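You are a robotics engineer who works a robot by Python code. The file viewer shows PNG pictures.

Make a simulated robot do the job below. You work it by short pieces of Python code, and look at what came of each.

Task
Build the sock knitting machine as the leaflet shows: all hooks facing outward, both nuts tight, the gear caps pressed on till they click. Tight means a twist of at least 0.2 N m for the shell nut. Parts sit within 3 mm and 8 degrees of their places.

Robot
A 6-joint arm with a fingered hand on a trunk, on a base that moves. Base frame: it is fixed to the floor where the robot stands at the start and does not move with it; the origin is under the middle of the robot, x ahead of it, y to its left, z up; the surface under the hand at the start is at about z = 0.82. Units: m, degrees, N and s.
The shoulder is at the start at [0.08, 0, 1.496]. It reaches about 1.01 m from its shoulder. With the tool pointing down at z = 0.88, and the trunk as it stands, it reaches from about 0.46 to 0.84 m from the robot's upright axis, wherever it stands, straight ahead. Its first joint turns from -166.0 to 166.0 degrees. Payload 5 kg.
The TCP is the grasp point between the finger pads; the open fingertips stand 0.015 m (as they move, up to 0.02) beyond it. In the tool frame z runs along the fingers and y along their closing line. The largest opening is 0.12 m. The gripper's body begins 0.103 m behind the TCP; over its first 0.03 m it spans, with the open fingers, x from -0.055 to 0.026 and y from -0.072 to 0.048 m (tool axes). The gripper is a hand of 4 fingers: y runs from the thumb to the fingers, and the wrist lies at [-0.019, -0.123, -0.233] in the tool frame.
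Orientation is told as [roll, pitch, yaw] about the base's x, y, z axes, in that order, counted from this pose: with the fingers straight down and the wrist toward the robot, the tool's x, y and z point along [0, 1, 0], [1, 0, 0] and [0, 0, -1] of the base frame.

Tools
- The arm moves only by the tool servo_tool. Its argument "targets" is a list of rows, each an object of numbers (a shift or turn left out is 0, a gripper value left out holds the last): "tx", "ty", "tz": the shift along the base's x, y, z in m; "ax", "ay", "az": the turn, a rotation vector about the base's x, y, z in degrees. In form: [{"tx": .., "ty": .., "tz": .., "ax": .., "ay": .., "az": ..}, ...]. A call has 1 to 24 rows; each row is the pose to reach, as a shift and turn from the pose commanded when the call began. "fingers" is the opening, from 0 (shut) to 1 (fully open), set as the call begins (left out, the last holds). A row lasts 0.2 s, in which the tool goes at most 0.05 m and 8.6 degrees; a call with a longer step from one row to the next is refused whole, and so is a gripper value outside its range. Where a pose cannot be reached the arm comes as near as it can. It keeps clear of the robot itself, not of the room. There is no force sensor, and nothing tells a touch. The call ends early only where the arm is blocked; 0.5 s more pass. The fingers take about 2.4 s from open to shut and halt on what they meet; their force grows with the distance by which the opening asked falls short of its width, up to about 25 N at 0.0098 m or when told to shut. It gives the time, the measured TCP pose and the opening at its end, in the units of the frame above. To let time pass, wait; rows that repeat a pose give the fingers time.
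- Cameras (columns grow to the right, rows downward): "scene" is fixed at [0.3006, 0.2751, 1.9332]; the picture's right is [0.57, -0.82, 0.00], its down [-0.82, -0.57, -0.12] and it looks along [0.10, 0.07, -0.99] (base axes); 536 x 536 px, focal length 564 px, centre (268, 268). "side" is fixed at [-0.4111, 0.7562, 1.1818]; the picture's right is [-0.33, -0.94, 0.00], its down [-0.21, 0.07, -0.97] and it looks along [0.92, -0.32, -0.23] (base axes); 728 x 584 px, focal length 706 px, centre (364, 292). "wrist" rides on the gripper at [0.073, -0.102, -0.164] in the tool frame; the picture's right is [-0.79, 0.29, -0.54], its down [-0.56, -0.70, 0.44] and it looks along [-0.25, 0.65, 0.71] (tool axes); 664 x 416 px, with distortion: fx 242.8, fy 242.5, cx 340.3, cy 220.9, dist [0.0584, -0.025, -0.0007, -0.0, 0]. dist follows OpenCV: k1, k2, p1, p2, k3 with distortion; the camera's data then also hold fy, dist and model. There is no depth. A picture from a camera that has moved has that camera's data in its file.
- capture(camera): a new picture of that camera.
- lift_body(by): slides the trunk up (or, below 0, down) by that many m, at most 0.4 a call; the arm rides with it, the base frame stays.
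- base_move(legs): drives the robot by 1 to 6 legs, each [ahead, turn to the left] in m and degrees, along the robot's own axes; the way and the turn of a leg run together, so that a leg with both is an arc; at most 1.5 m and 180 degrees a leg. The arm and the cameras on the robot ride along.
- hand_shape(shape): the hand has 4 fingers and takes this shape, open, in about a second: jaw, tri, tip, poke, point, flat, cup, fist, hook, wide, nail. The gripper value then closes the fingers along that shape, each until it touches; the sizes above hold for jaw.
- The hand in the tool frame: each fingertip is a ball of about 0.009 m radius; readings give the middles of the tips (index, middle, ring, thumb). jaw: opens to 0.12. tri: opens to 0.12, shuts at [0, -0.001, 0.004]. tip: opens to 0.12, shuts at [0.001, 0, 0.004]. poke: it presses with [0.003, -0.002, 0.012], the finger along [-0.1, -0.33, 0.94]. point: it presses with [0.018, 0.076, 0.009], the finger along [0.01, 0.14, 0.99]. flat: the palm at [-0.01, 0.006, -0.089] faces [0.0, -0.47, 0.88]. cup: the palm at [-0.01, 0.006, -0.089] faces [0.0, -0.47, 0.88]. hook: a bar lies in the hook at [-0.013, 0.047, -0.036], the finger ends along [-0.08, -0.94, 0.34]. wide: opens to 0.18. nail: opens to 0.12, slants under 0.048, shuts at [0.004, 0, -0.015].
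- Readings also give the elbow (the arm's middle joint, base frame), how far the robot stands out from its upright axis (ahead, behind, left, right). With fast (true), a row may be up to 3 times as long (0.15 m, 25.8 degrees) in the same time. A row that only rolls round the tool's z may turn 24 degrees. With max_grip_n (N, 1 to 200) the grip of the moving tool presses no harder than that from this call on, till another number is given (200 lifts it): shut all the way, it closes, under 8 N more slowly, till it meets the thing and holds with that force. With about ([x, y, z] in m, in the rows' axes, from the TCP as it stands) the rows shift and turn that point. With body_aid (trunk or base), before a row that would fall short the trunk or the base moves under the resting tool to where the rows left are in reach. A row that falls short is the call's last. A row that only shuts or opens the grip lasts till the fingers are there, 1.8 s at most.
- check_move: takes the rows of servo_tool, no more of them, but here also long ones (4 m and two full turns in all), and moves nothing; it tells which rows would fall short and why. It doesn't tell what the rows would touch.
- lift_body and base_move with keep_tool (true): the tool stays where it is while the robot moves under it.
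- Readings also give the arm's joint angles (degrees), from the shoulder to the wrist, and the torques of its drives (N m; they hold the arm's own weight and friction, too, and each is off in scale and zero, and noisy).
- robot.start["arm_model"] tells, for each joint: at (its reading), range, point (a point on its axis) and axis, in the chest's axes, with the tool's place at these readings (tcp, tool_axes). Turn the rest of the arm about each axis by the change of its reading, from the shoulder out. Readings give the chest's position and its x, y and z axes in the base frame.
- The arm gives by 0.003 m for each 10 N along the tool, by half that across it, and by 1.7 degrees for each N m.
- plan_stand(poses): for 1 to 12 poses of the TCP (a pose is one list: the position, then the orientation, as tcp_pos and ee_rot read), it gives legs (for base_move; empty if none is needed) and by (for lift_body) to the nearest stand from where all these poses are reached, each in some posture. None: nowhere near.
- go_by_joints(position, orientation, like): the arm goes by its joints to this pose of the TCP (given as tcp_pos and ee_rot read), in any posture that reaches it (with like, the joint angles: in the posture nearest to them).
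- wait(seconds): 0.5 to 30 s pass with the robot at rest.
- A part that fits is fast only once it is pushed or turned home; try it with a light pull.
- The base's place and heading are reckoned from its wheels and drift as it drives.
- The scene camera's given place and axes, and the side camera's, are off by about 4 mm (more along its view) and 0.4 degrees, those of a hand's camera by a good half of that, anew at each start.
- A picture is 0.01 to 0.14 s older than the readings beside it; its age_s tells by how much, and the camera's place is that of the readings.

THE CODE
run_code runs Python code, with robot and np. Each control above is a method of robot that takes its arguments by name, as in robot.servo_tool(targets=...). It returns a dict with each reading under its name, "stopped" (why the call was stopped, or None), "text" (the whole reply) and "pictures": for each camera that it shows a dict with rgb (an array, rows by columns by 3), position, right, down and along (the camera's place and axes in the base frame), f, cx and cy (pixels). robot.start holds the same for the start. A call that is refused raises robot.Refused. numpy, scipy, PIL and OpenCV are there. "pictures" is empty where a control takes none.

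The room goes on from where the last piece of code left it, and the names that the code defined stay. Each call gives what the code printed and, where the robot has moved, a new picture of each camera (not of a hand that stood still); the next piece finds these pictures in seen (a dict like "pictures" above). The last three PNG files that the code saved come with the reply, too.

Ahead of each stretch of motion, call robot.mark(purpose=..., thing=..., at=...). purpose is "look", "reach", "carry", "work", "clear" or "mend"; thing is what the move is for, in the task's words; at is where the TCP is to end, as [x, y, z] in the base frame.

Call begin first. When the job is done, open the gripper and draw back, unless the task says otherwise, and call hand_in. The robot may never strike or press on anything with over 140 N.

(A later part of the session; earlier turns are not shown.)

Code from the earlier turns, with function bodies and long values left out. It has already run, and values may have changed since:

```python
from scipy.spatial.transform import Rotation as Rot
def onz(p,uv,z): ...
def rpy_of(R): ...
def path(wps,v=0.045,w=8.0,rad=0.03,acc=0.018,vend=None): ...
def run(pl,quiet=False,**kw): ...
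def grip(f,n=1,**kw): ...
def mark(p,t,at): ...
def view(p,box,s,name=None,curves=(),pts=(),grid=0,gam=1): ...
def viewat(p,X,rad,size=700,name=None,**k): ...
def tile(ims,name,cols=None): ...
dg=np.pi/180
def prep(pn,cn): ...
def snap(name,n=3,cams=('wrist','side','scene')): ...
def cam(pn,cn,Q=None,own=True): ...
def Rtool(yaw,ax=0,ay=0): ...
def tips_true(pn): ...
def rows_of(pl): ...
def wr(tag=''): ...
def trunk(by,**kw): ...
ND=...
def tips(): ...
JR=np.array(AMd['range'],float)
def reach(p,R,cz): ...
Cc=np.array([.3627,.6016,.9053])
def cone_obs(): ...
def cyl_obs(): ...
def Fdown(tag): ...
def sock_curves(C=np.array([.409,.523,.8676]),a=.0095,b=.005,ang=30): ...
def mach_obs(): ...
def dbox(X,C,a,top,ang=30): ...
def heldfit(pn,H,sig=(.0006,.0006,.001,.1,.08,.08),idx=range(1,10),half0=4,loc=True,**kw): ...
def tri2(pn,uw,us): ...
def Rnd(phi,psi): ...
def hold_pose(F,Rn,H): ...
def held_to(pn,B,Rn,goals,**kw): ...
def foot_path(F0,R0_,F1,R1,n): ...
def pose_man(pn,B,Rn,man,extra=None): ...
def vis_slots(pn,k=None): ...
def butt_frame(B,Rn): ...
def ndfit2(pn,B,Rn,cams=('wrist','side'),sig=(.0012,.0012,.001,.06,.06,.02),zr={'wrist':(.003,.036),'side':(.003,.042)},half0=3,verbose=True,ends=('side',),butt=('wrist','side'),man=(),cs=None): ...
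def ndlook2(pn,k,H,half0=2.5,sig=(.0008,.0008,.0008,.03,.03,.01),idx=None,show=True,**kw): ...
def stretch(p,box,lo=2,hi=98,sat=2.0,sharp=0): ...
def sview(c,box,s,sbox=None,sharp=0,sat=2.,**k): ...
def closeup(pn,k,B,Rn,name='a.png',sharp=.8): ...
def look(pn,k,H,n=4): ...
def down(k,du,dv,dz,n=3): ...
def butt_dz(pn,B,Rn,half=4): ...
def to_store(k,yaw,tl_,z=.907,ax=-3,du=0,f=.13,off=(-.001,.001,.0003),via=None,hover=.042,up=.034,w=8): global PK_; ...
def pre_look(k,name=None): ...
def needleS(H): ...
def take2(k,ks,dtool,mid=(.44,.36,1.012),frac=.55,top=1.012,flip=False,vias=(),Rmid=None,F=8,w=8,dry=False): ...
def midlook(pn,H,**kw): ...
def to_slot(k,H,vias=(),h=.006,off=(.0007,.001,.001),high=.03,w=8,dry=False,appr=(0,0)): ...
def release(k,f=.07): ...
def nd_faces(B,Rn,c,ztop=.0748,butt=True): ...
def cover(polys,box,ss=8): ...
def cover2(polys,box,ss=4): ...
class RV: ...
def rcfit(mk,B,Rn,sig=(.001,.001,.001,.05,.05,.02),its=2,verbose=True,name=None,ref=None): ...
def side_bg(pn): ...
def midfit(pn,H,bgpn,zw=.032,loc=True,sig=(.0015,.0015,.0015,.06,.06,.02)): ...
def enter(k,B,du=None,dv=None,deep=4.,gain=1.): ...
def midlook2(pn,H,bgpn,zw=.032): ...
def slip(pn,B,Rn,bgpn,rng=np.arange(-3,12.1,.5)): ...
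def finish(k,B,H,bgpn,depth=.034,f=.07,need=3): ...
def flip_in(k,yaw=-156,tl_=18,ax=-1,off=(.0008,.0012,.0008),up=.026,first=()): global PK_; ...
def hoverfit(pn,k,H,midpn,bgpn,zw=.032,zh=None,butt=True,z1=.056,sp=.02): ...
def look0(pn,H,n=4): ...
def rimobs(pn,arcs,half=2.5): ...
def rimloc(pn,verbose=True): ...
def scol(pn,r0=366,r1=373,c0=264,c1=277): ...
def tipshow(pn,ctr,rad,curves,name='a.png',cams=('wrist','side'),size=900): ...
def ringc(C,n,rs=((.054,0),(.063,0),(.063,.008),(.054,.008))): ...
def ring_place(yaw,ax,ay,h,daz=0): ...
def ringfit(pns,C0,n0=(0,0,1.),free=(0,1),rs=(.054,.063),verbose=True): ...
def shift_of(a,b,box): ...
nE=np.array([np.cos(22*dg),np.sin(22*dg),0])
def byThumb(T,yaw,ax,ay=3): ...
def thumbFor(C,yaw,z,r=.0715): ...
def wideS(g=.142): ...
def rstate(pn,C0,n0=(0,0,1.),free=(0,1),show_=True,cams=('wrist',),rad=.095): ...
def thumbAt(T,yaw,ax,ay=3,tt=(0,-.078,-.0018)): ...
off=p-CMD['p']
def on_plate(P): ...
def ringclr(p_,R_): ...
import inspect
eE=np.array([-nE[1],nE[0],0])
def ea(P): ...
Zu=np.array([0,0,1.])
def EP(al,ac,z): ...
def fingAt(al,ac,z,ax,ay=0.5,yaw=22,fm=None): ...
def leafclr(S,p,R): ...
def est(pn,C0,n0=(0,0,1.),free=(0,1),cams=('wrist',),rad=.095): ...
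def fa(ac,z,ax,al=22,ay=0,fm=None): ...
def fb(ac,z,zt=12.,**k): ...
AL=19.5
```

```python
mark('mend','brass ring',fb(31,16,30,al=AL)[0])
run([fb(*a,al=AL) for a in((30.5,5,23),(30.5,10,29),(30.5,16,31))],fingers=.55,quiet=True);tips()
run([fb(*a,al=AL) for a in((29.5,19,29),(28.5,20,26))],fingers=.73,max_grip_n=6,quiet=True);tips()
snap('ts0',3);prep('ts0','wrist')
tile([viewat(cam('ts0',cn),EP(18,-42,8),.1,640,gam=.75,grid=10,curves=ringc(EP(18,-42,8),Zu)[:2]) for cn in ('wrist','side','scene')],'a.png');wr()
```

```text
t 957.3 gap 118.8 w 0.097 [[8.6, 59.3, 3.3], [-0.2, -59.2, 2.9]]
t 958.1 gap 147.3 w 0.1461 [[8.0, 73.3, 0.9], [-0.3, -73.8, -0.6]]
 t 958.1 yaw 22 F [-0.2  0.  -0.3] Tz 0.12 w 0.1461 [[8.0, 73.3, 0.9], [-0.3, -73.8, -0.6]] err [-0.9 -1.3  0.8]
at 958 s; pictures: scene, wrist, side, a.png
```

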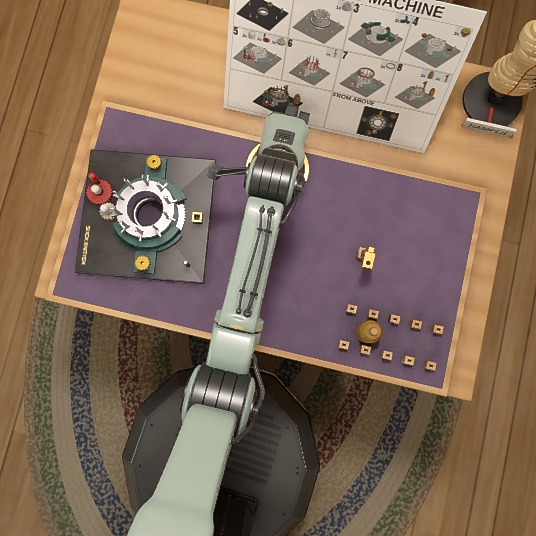

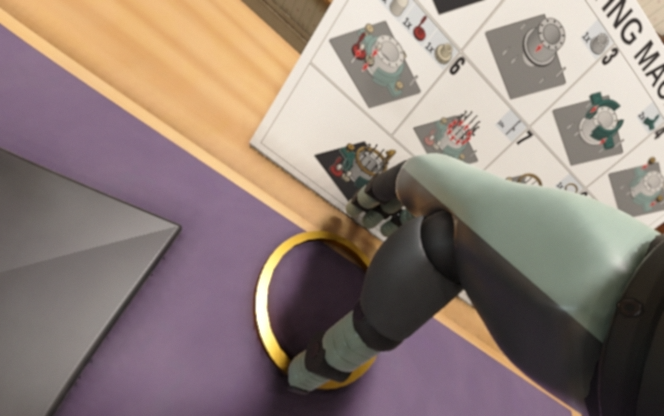

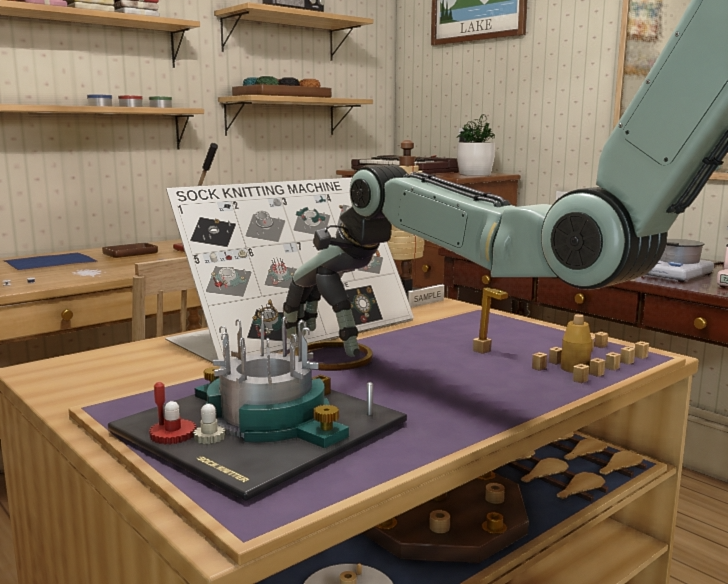

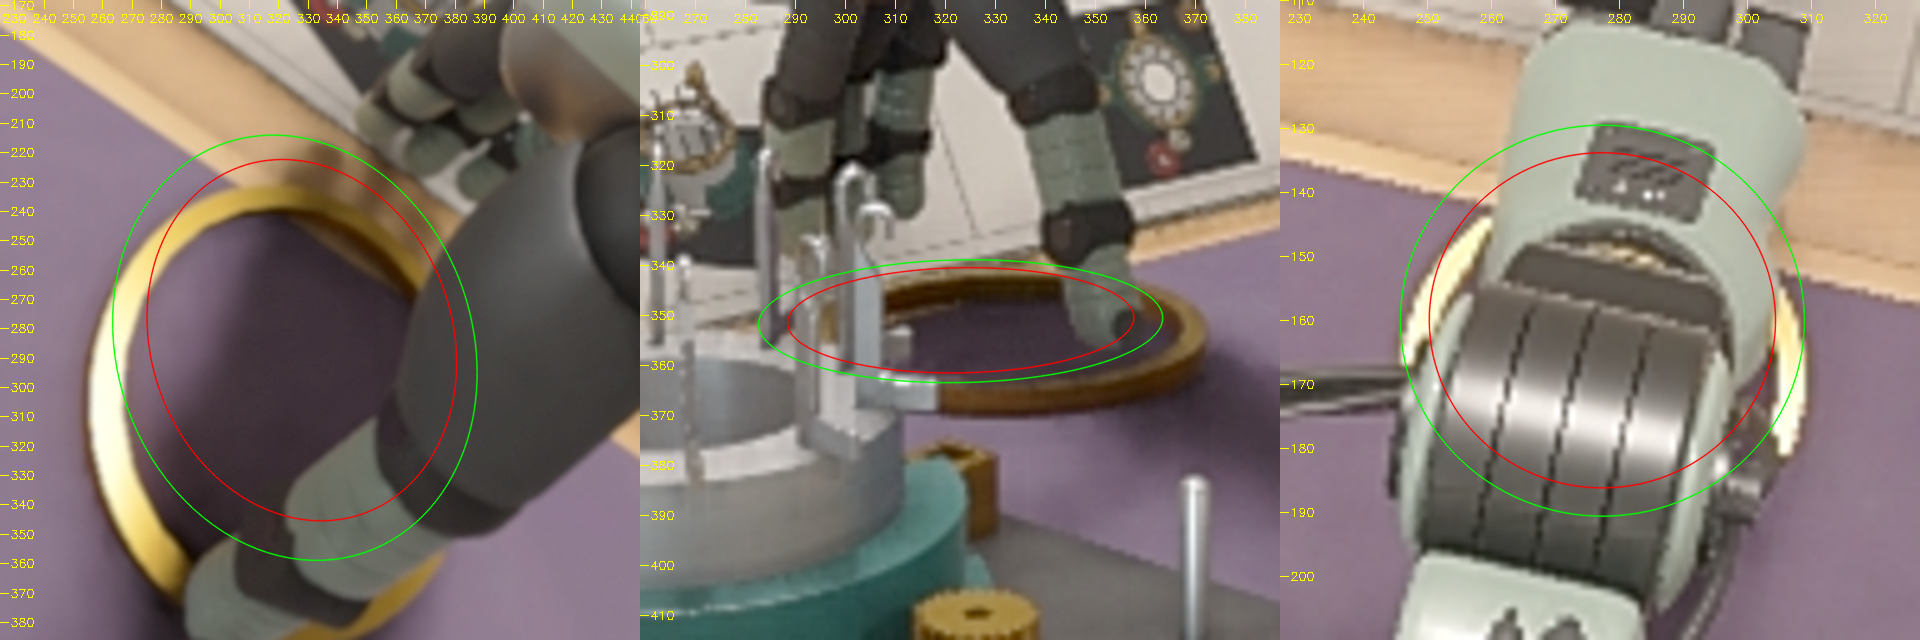

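```python
C1,n1=ringfit([('ts0','wrist'),('ts0','scene')],EP(15,-59,8),Zu,(0,1));C1,n1=ringfit([('ts0','wrist'),('ts0','scene')],C1,Zu,(0,1));print(ea(C1),[ea(t).tolist() for t in tips_true('ts0')])
tile([viewat(cam('ts0',cn),C1,.1,640,gam=.75,grid=10,curves=ringc(C1,Zu)[:3]) for cn in ('wrist','side','scene')],'a.png')
PC=np.array([-.005,-.0005,.00325])
def cage(a,c,yaw,zf,zt,ay=0):
    R=Rtool(yaw,np.degrees(np.arcsin((zt-zf-1.9)/139)),ay);return EP(a+.8,c-1.0,(zf+zt)/2-.3)-R@PC-off,R
def true_(p): return p+off+nE*.001-eE*.0008+Zu*.0003
def leafclr(S,p,R):
    P=S[:,:3]@R.T+true_(p);Q=np.array([ea(x) for x in P]);return round(float(((50.8+Q[:,2]*.535-Q[:,1])*np.cos(28*dg)-S[:,3]*1e3).min()),1)
TG=np.array([(7.7,68.6,3.8),(-14.2,68.4,4.5),(-35.6,63,0),(0,-70,2.3)])*1e-3
def tipsat(p,R): return [ea(t).tolist() for t in true_(p)+TG@R.T]
def tilt(pr,th,piv=None):
    Q=Rot.from_rotvec(eE*th*dg).as_matrix();piv=EP(0,0,0) if piv is None else piv;d=true_(pr[0])-pr[0]
    return piv+Q@(pr[0]+d-piv)-d,Q@pr[1]
def slipf(pr,dz):
    p,R=pr;T=p+R@TG[3];R2=R@Rot.from_rotvec([dz/139,0,0]).as_matrix();return T-R2@TG[3],R2
for c_ in(-39,-37):
  for yaw in(22,30,40):
    p0=cage(80,c_,yaw,10,9.3);p1=slipf(tilt(p0,12.5),3.5);print(c_,yaw,leafclr(wideS(.139),*p0),leafclr(wideS(.139),*p1),tipsat(*p1),np.round(reach(*p1,1.431)[0]),np.round(reach(*p1,1.431)[2],3))
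```

```text
ring 59 [-0.91 -1.62  0.    0.    0.  ] wider -0.18 med 0.2
ring 59 [-0.03 -0.06  0.    0.    0.  ] wider -0.18 med 0.19
[ 13.8 -60.5   8. ] [[30.1, 28.5, 21.1], [7.4, 28.4, 20.7], [-14.5, 29.4, 24.4], [22.5, -118.4, 27.8]]
-39 22 14.9 4.4 [[92.7, 30.9, 0.2], [70.8, 30.5, -0.4], [49.4, 26.2, 5.2], [85.0, -103.9, 32.6]] 43.0 0.68
-39 30 12.1 1.0 [[102.2, 28.5, 0.8], [80.5, 31.1, -0.5], [58.5, 29.8, 4.4], [75.3, -103.9, 32.6]] 44.0 0.682
-39 40 10.1 -1.1 [[113.4, 23.7, 1.8], [92.5, 30.0, -0.3], [70.5, 32.4, 3.8], [63.3, -102.1, 32.2]] 43.0 0.688
-37 22 13.1 2.4 [[92.7, 32.8, -0.2], [70.8, 32.5, -0.8], [49.4, 28.2, 4.7], [85.0, -102.0, 32.1]] 43.0 0.682
-37 30 10.3 -1.0 [[102.2, 30.4, 0.3], [80.5, 33.1, -1.0], [58.5, 31.8, 4.0], [75.3, -102.0, 32.1]] 44.0 0.684
-37 40 8.4 -3.0 [[113.4, 25.7, 1.4], [92.5, 31.9, -0.7], [70.5, 34.4, 3.4], [63.3, -100.2, 31.7]] 44.0 0.69
at 958 s; pictures: a.png
```

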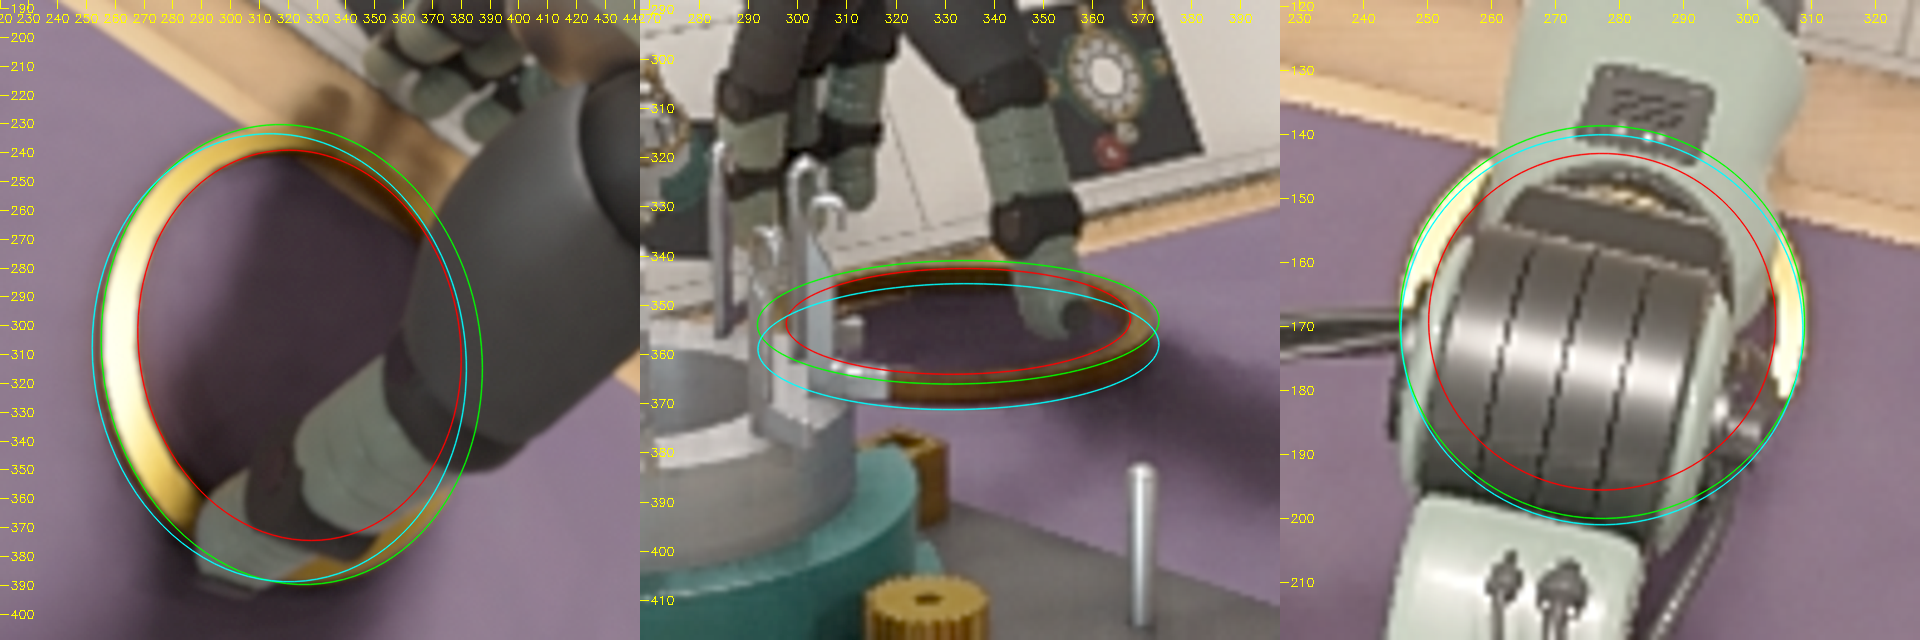

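```python
mark('mend','brass ring',cage(80,-38,24,10,11.3)[0])
pl=path([(*cage(13.8,-59.5,23,17,20),.008),(*cage(13.8,-60.5,24,9.6,11.3),.004)],rad=.008)
run(pl,quiet=True);tips()
grip(.57,3,max_grip_n=5,quiet=True);tips()
pl=path([(*cage(40,-44,24,9.6,11.3),.010),(*cage(79,-38,24,9.6,11.3),.010)],acc=.004,rad=.02)
run(pl)
C1,n1=est('ts1',EP(78,-38,8),Zu,free=(0,1),cams=('wrist','scene'))
```

```text
t 959.8 gap 148.4 w 0.1309 [[7.5, 73.6, 1.4], [0.5, -74.6, -0.4]]
t 961.1 gap 134.8 w 0.1154 [[7.8, 65.9, 5.6], [0.1, -68.6, 2.6]]
t 963.2 tcp [0.5782, 0.5308, 0.8472] [0.2, 0.0, 23.5] err mm [-0.6 -0.5 -0.1] deg [ 0.15  0.16 -0.5 ] w 0.1103 stop None
   q [-10.5, 23.4, 0.0, 74.4, -2.9, -60.8, 5.1] tq [-0.38, 21.29, 0.91, 11.55, 0.07, 1.35, 0.14] chest [-0.0803, 0.1875, 1.4306]
ring 1 [3.8  0.27 0.   0.   0.  ] wider 0.0 med 0.0
C [0.5841 0.5233 0.841 ] [ 76.8 -34.4   8. ] tilt(al,ac) [0. 0.] 
 tips r [56.4 60.  63.5 62.1] over underside [ 6.1  8.1 13.6  7.8] 
 [[92.7, 19.7, 6.1], [71.4, 25.4, 8.1], [49.9, 23.1, 13.6], [83.1, -96.2, 7.8]]
[[7.0, 57.5, 7.4], [-14.4, 62.7, 5.3], [-35.8, 59.9, -0.2], [0.2, -58.6, 5.7]]
 t 963.2 yaw 24 F [0.  0.4 0.2] Tz 0.05 w 0.1103 [[7.0, 57.5, 7.4], [0.2, -58.6, 5.7]] err [-0.2 -0.7  0.1]
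at 963 s; pictures: scene, wrist, side, a.png
```

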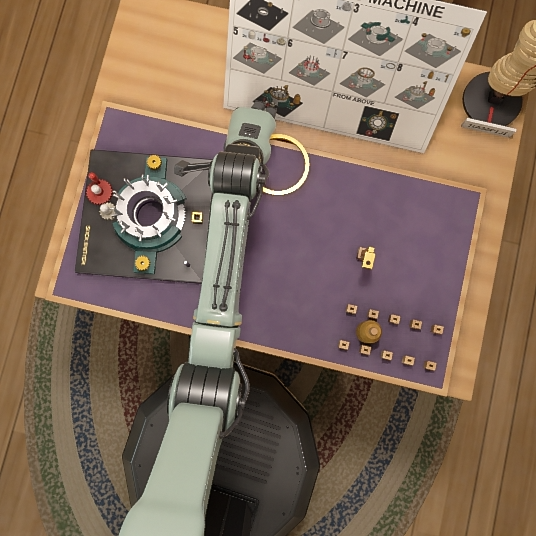

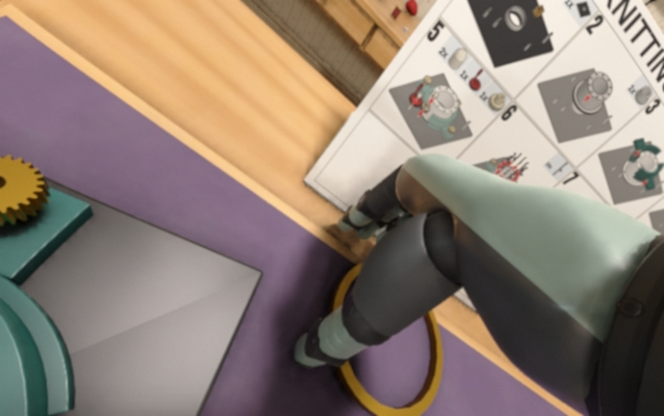

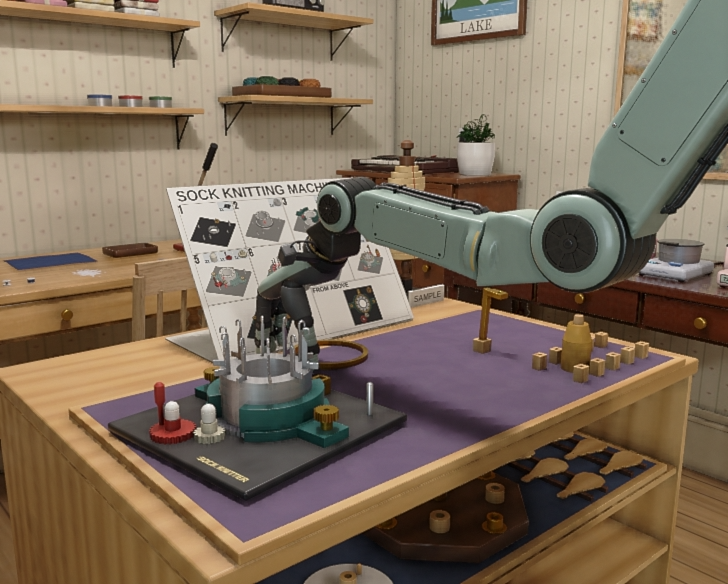

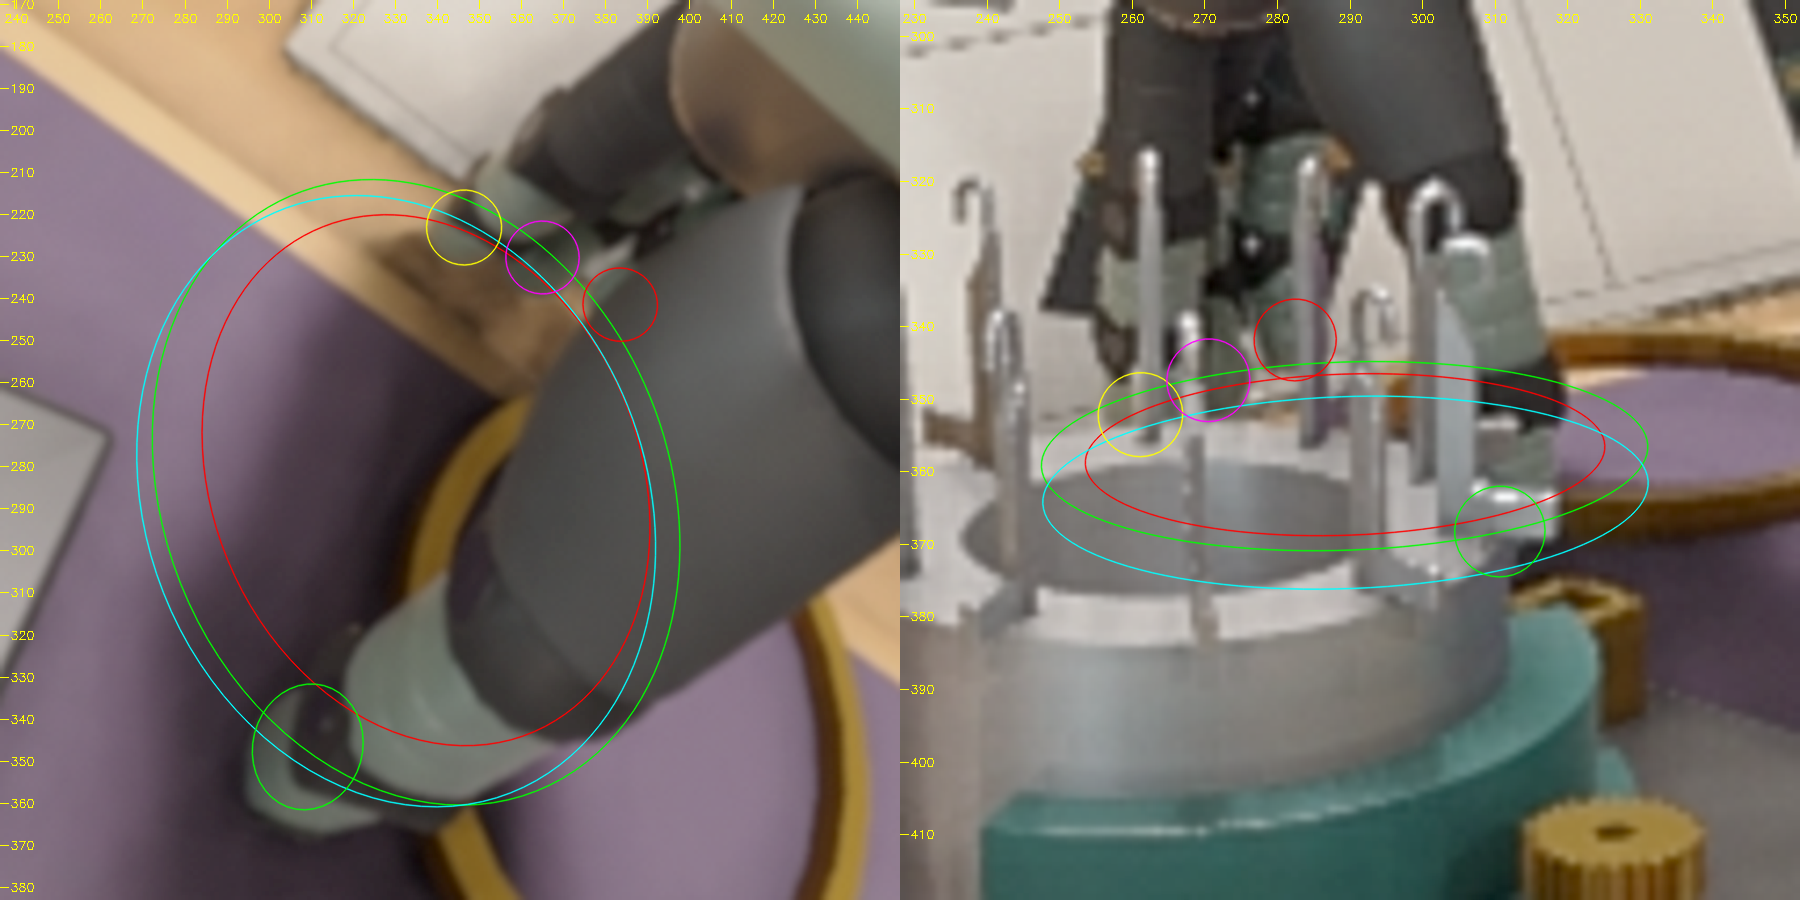

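```python
C1,n1=ringfit([('ts1','wrist'),('ts1','scene')],EP(12,-51,8),Zu,(0,1));C1,n1=ringfit([('ts1','wrist'),('ts1','scene')],C1,Zu,(0,1));print('ring',ea(C1))
s=cam('ts1','scene');d=cam('ts1','side')
view(s,(150,270,400,400),7.5,'a.png',grid=10)
view(d,(380,360,720,520),5.5,'b.png',grid=10)
tile([viewat(cam('ts1',cn),C1,.1,640,gam=.75,grid=10,curves=ringc(C1,Zu)[:3]) for cn in ('wrist','side','scene')],'c.png')
print([ea(np.r_[x[:2],.855]).tolist() for x in ND], ea((.4194,.129,.9)),ea((.5376,.2209,.9)),ea((.314,.441,.8465)),ea(Cc))
```

```text
ring 48 [-0.37  2.48  0.    0.    0.  ] wider -0.52 med 0.09
ring 50 [0.23 0.08 0.   0.   0.  ] wider -0.57 med 0.09
ring [ 14.4 -50.2   8. ]
[[-186.8, -299.8, 22.0], [-228.8, -299.9, 22.0], [-270.9, -300.1, 22.0], [-312.9, -300.2, 22.0], [-355.0, -300.4, 22.0], [-185.9, -369.6, 22.0], [-228.0, -369.7, 22.0], [-270.1, -369.8, 22.0], [-312.2, -369.9, 22.0], [-354.3, -370.1, 22.0]] [-227.1 -334.8   67. ] [-186.2 -190.8   67. ] [ 101.7 -315.7   13.5] [ 232.3 -210.3   72.3]
at 963 s; pictures: a.png, b.png, c.png
```

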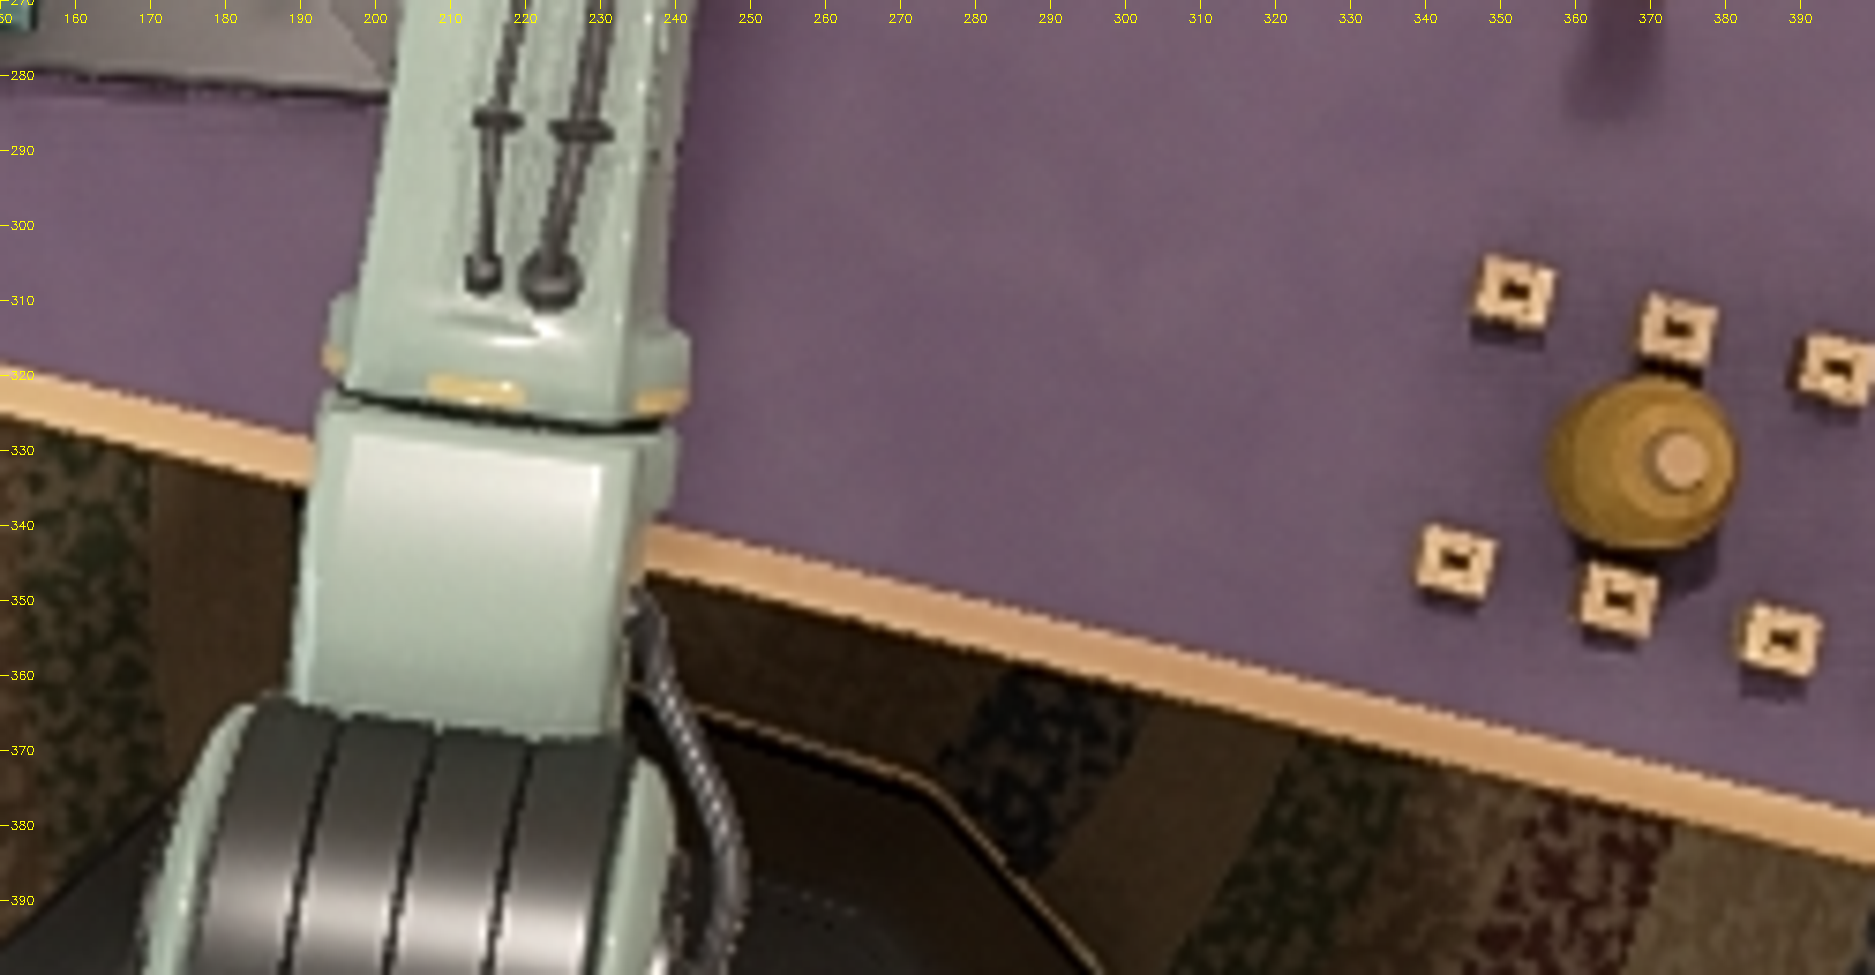

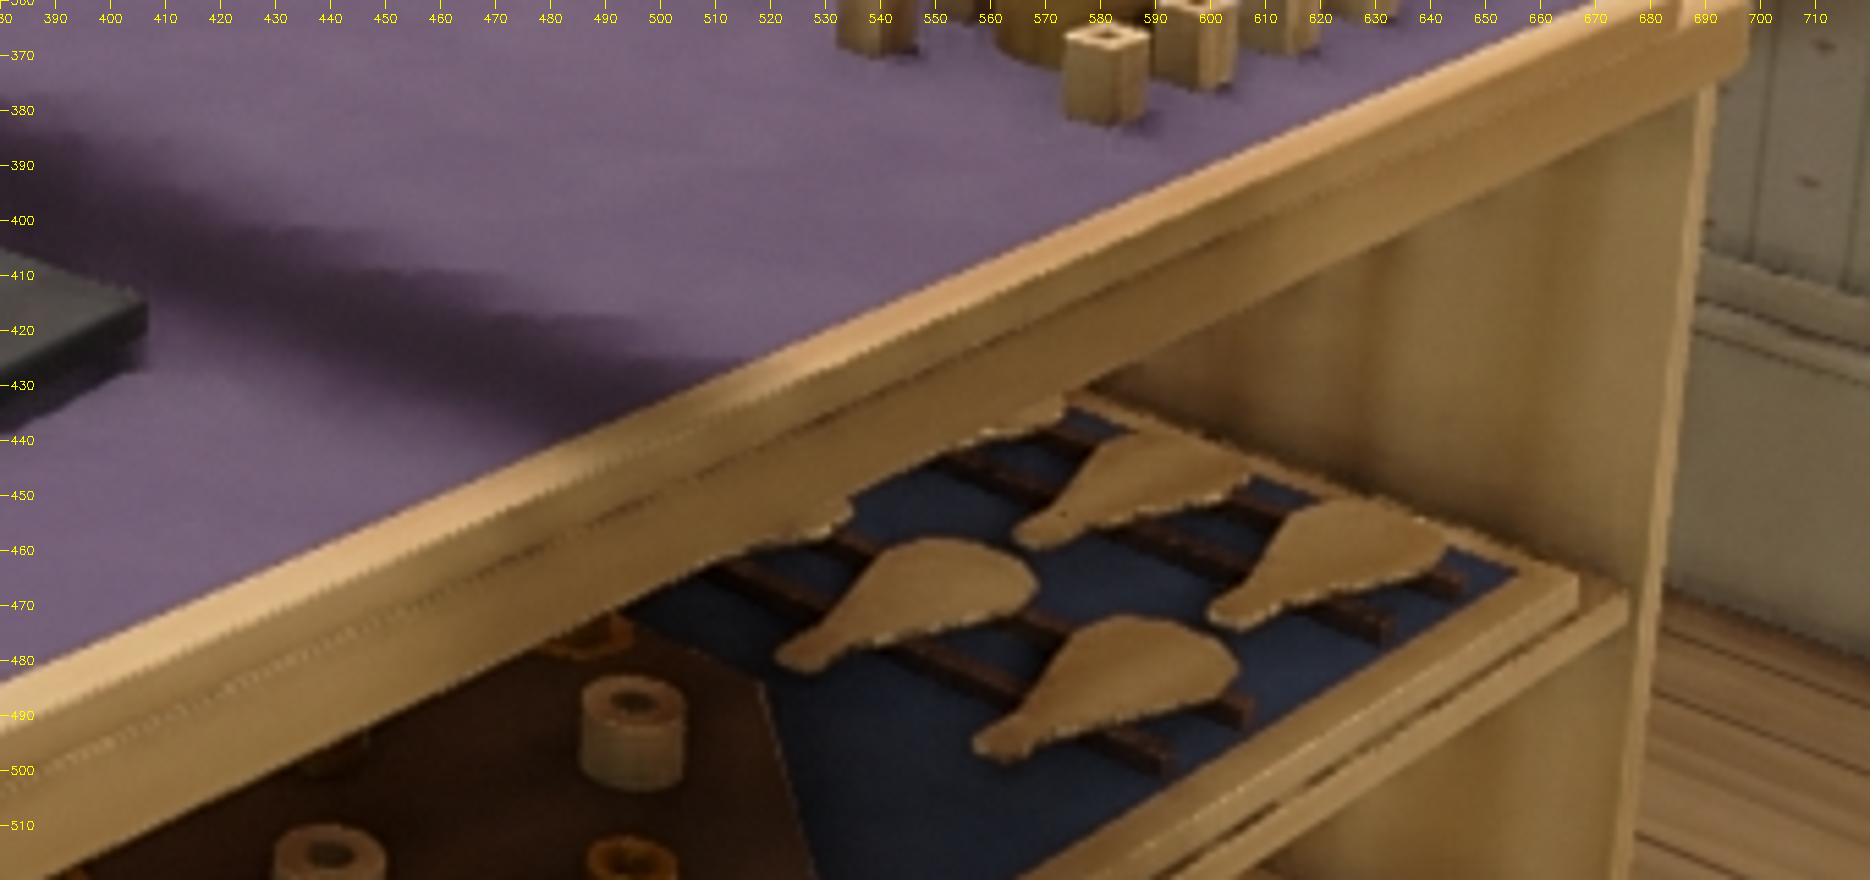

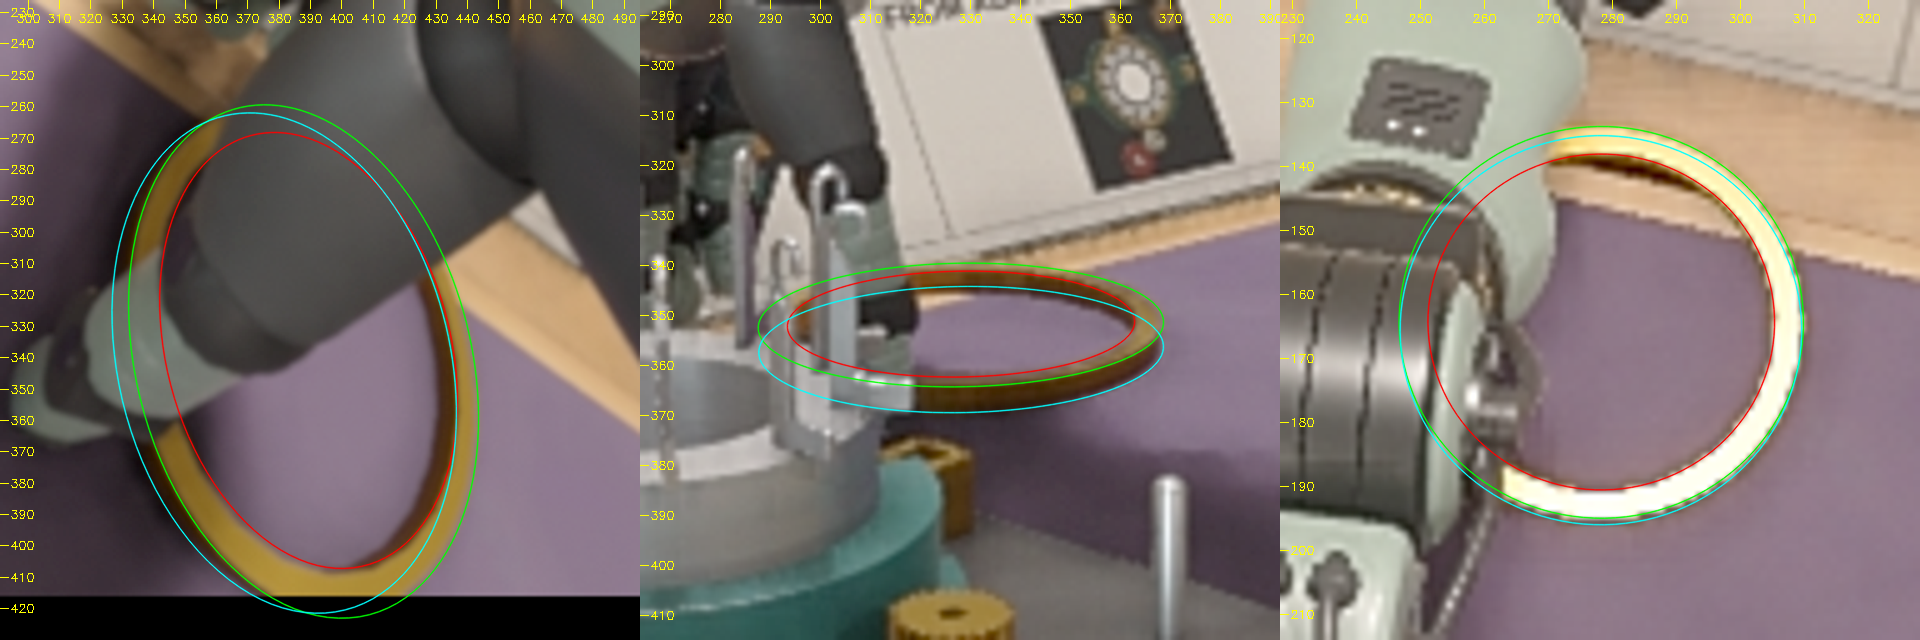

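```python
print([ea(onz(s,u,.833)).tolist() for u in((150.5,325.8),(236,346),(300,361.3),(399,385.3))],[ea(onz(s,u,.833)).tolist() for u in((150.5,319),(237,339.5),(399,378.3))])
print([ea(onz(d,u,.833)).tolist() for u in((381,491),(500,437.5),(600,392.5))],[ea(onz(d,u,.833)).tolist() for u in((381,483),(500,431),(600,387))])
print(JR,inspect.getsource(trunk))
for cz in(1.431,1.558):
  for a_,c_,yaw,ax in((14,-150,22,-4),(0,-250,22,-4),(-10,-320,22,-4),(-20,-390,22,-4),(-20,-390,22,-24),(-80,-390,22,-24),(-80,-390,50,-24),(-20,-390,50,-24),(-60,-390,-10,-24)):
    R=Rtool(yaw,ax,0);p=EP(a_,c_,0)-off;m,q,dd=reach(p,R,cz);print(cz,a_,c_,yaw,ax,np.round(m),None if q is None else np.round(q),round(dd,3))
```

```text
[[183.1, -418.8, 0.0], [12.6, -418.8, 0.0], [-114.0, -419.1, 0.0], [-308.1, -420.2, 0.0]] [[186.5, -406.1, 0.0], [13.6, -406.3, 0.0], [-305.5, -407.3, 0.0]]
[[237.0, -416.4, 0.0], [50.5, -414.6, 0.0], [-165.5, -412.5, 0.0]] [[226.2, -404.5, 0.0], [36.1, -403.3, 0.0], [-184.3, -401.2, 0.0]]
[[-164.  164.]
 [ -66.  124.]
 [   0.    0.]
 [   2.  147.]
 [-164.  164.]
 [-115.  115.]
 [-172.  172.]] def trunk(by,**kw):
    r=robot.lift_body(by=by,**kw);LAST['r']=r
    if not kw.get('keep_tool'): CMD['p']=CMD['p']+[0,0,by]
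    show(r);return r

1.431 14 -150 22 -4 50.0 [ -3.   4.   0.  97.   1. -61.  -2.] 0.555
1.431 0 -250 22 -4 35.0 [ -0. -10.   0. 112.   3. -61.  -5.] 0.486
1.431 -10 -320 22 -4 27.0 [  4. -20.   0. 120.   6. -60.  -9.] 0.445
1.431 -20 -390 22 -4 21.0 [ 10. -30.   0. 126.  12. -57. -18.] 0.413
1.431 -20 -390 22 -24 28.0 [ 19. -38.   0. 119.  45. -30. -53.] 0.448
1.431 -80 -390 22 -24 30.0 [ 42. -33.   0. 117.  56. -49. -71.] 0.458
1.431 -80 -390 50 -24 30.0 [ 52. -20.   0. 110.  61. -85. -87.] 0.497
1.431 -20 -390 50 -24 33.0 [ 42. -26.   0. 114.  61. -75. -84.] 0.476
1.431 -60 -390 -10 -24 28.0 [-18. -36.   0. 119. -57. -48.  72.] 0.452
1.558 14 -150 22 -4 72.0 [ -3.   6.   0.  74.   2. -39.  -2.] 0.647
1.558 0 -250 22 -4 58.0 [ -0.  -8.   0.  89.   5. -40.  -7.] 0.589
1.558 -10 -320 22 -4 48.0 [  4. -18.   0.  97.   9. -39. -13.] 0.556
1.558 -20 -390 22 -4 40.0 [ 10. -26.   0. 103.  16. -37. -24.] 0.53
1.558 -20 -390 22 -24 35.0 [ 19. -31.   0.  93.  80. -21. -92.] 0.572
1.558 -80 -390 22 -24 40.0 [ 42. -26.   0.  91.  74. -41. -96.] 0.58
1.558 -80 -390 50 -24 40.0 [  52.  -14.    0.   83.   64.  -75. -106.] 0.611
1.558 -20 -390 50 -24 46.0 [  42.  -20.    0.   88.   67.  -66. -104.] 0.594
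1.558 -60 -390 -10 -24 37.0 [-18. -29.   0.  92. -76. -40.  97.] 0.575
at 963 s; pictures: none, as the robot has not moved
```

```python
def chk(poses):
    r=robot.check_move(targets=rows_of(poses));print(r['text'][:700]);return r
for a_,yaw in((-10,22),(-60,22),(-90,22)):
    L=[]
    for t,ax in((0,-4),(.3,-4),(.6,-4),(.8,-4),(.9,-4),(1,-4),(1,-14),(1,-24)):
        R=Rtool(yaw,ax,0);L.append((EP(14+(a_-14)*t,-50+(-382+50)*t,10+(ax+4)*1.2)-off,R))
    print(a_,yaw);r=chk(L)
```

```text
-10 22
would fall short: row 4, 5, 6, 7, 8 (row 4: the arm would meet the robot's body; short by 0.013 m and 0.0 degrees; no clear posture reaches the last pose from here; it does with the base 0.1 m ahead and 0.0 to the left; with body_aid the robot looks for a place from which the rows are in reach)
fingertips at the last pose, as now bent (base frame): [[0.344, 0.34, 0.836], [0.353, 0.321, 0.839], [0.36, 0.3, 0.843], [0.245, 0.293, 0.791]]
-60 22
would fall short: row 4, 5, 6, 7, 8 (row 4: the arm would meet the robot's body; short by 0.01 m and 0.0 degrees; no clear posture reaches the last pose from here; it does with the base 0.1 m ahead and 0.0 to the left; it does with the tool turned by [26.0, 10.0, 12.0] degrees about the base axes; with body_aid the robot looks for a place from which the rows are in reach)
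fingertips at the last pose, as now bent (base frame): [[0.363, 0.294, 0.836], [0.372, 0.275, 0.839], [0.378, 0.254, 0.843], [0.264, 0.247, 0.791]]
-90 22
would fall short: row 4, 5, 6, 7, 8 (row 4: the arm would meet the robot's body; short by 0.004 m and 0.0 degrees; no clear posture reaches the last pose from here; it does with the base 0.1 m ahead and 0.0 to the left; it does with the tool turned by [10.0, 27.0, 9.0] degrees about the base axes; with body_aid the robot looks for a place from which the rows are in reach)
fingertips at the last pose, as now bent (base frame): [[0.374, 0.266, 0.836], [0.383, 0.247, 0.839], [0.39, 0.226, 0.843], [0.275, 0.219, 0.791]]
at 963 s; pictures: scene, wrist, side
```

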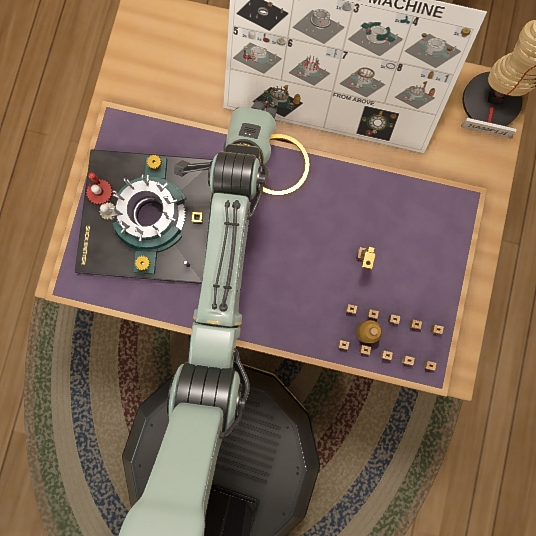

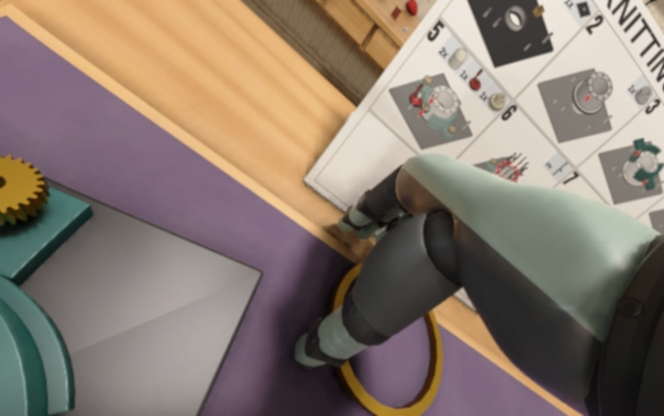

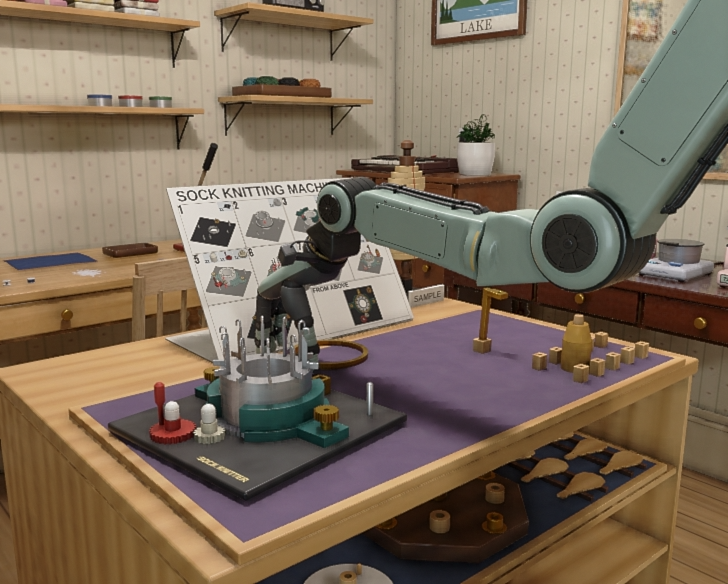

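```python
def pullpath(L0,knots,step=1.):
    """low point runs along the tool's -y; knots: (arc length, turn from 22 deg)"""
    S=np.arange(0,knots[-1][0]+.01,step);D=np.interp(S,*np.array(knots).T);P=np.array(L0,float)+np.vstack([[0,0],np.cumsum(-np.c_[np.sin(D*dg),np.cos(D*dg)][1:]*step,0)]);return S,P,D
def lowcage(P,D,zf,zt,ay=0):
    C=P+62.6*np.array([np.sin(D*dg),np.cos(D*dg)]);return cage(C[0],C[1],22+D,zf,zt,ay)
S_,P_,D_=pullpath((14.4,-103.6),[(0,0),(20,0),(100,20),(265,20),(345,45),(357,45)]);print(P_[-1])
L=[lowcage(P_[i],D_[i],11.5,10.2) for i in(0,100,200,260,300,330,357)]
pE,RE=L[-1];Fp=pE+RE@((TG[0]+TG[1])/2)
for ax in(-8,-16,-24):
    R=Rtool(67,ax,0);L.append((Fp-R@((TG[0]+TG[1])/2),R))
for p_,R_ in L: m,q,dd=reach(p_,R_,1.431);print(np.round(p_,3),np.round(rpy_of(R_)),np.round(m),np.round(q),round(dd,3))
r=chk(L)
for yaw in(48,84,120):
  for z in(.965,.9116):
    R=Rtool(yaw,-18,0);p_=np.r_[Cc[:2],z]-R@np.array([-.005,0,-.018]);m,q,dd=reach(p_,R,1.431);print(yaw,z,np.round(m),np.round(q),round(dd,3))
```

```text
[-107.3373 -432.3104]
[0.6   0.47  0.848] [ 0. -1. 22.] 55.0 [ -4.  22.   0.  77.   0. -60.  -1.] 0.636
[0.501 0.438 0.848] [ 0. -1. 42.] 46.0 [  1.   9.   0.  95.  16. -69. -26.] 0.565
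[0.427 0.371 0.848] [ 0. -1. 42.] 38.0 [  8.  -3.   0. 109.  20. -73. -32.] 0.5
[0.382 0.331 0.848] [ 0. -1. 42.] 31.0 [ 14. -10.   0. 116.  23. -75. -38.] 0.466
[0.346 0.309 0.848] [-0. -1. 53.] 29.0 [ 20. -13.   0. 118.  31. -83. -54.] 0.456
[0.32  0.289 0.848] [ 0. -1. 62.] 24.0 [ 26. -13.   0. 118.  36. -91. -66.] 0.454
[0.305 0.266 0.848] [ 0. -1. 67.] 18.0 [ 32. -13.   0. 118.  38. -97. -74.] 0.454
[0.305 0.266 0.84 ] [ 0. -8. 67.] 20.0 [ 37. -14.   0. 115.  45. -95. -80.] 0.472
[0.305 0.267 0.83 ] [  0. -16.  67.] 20.0 [ 42. -14.   0. 110.  53. -95. -87.] 0.498
[0.306 0.27  0.821] [  0. -24.  67.] 20.0 [ 47. -14.   0. 103.  61. -95. -94.] 0.53
every row is in reach
fingertips at the last pose, as now bent (base frame): [[0.321, 0.322, 0.837], [0.341, 0.315, 0.84], [0.36, 0.305, 0.844], [0.284, 0.219, 0.792]]
48 0.965 30.0 [-27.  -2.   0. 117.   4. -60.  -4.] 0.463
48 0.9116 38.0 [-27.  -3.   0. 109.   4. -51.  -5.] 0.499
84 0.965 37.0 [-13.   7.   0. 106.  43. -78. -49.] 0.513
84 0.9116 44.0 [-13.   5.   0.  99.  44. -71. -56.] 0.546
120 0.965 13.0 [ -10.   22.    0.   85.   57. -102.  -78.] 0.607
120 0.9116 18.0 [-10.  21.   0.  77.  56. -97. -85.] 0.635
at 963 s; pictures: scene, wrist, side
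```

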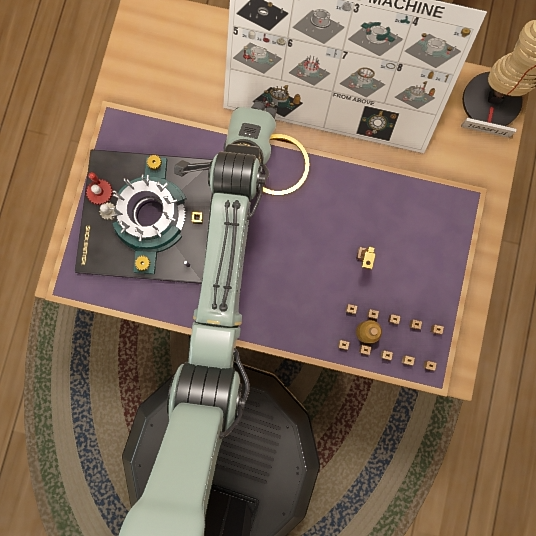

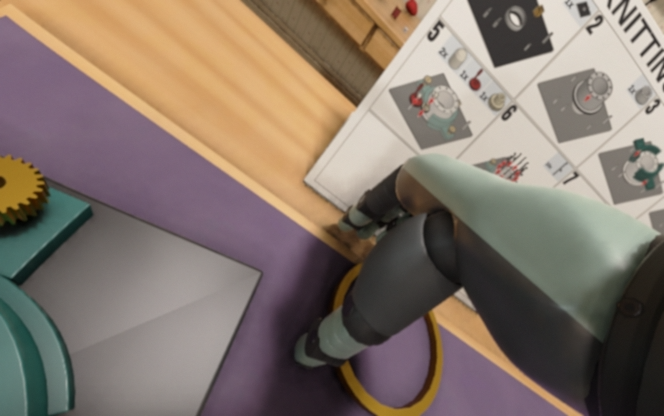

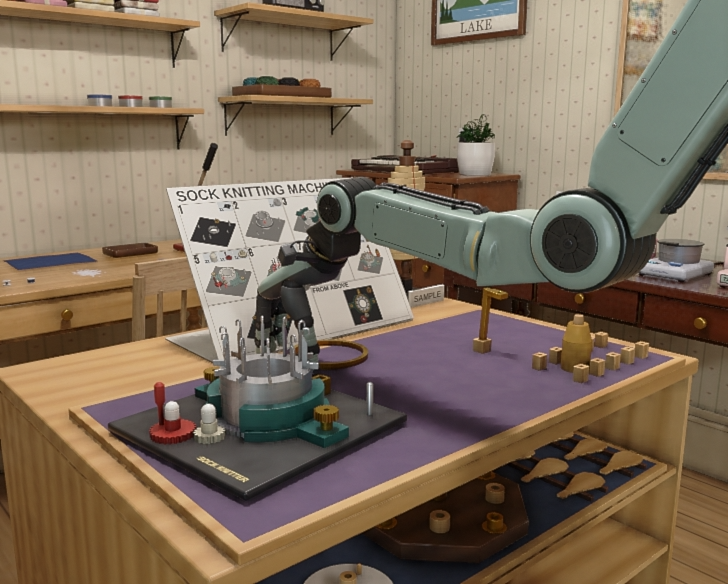

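```python
a0,c0=14.4,-50.2
mark('mend','brass ring',cage(a0,c0-1.5,28,-.3,10.3)[0])
pl=path([(*cage(74,-40,24,17,24),.008),(*cage(30,-48,27,18,24),.02),(*cage(a0,c0,28,13,20),.01),(*cage(a0-.1,c0-1.5,28,-.3,10.3),.004)],rad=.01)
print(len(pl),[leafclr(wideS(.149),*x) for x in pl])
run(pl,fingers=.725,quiet=True)
C1,n1=est('tu0',C1,Zu,free=(0,1),cams=('wrist','scene'))
```

```text
9 [11.2, 13.9, 16.5, 18.9, 18.9, 17.9, 16.4, 14.6, 13.0]
ring 50 [-0.54  1.13  0.    0.    0.  ] wider -0.3 med 0.14
C [0.5923 0.4607 0.841 ] [ 15.7 -50.3   8. ] tilt(al,ac) [0. 0.] 
 tips r [77.1 73.4 79.8 76. ] over underside [ 4.4  0.2  4.7 13. ] 
 [[36.6, 23.9, 4.4], [13.7, 23.1, 0.2], [-7.8, 26.0, 4.7], [13.6, -126.2, 13.0]]
[[8.6, 76.7, -2.1], [-14.1, 73.9, 2.3], [-35.8, 74.4, -2.2], [0.5, -75.2, -0.8]]
 t 965.8 yaw 28 F [ 0.1 -0.1 -0.5] Tz 0.03 w 0.1333 [[8.6, 76.7, -2.1], [0.5, -75.2, -0.8]] err [-0.5 -0.8  2. ]
at 966 s; pictures: scene, wrist, side, a.png
```

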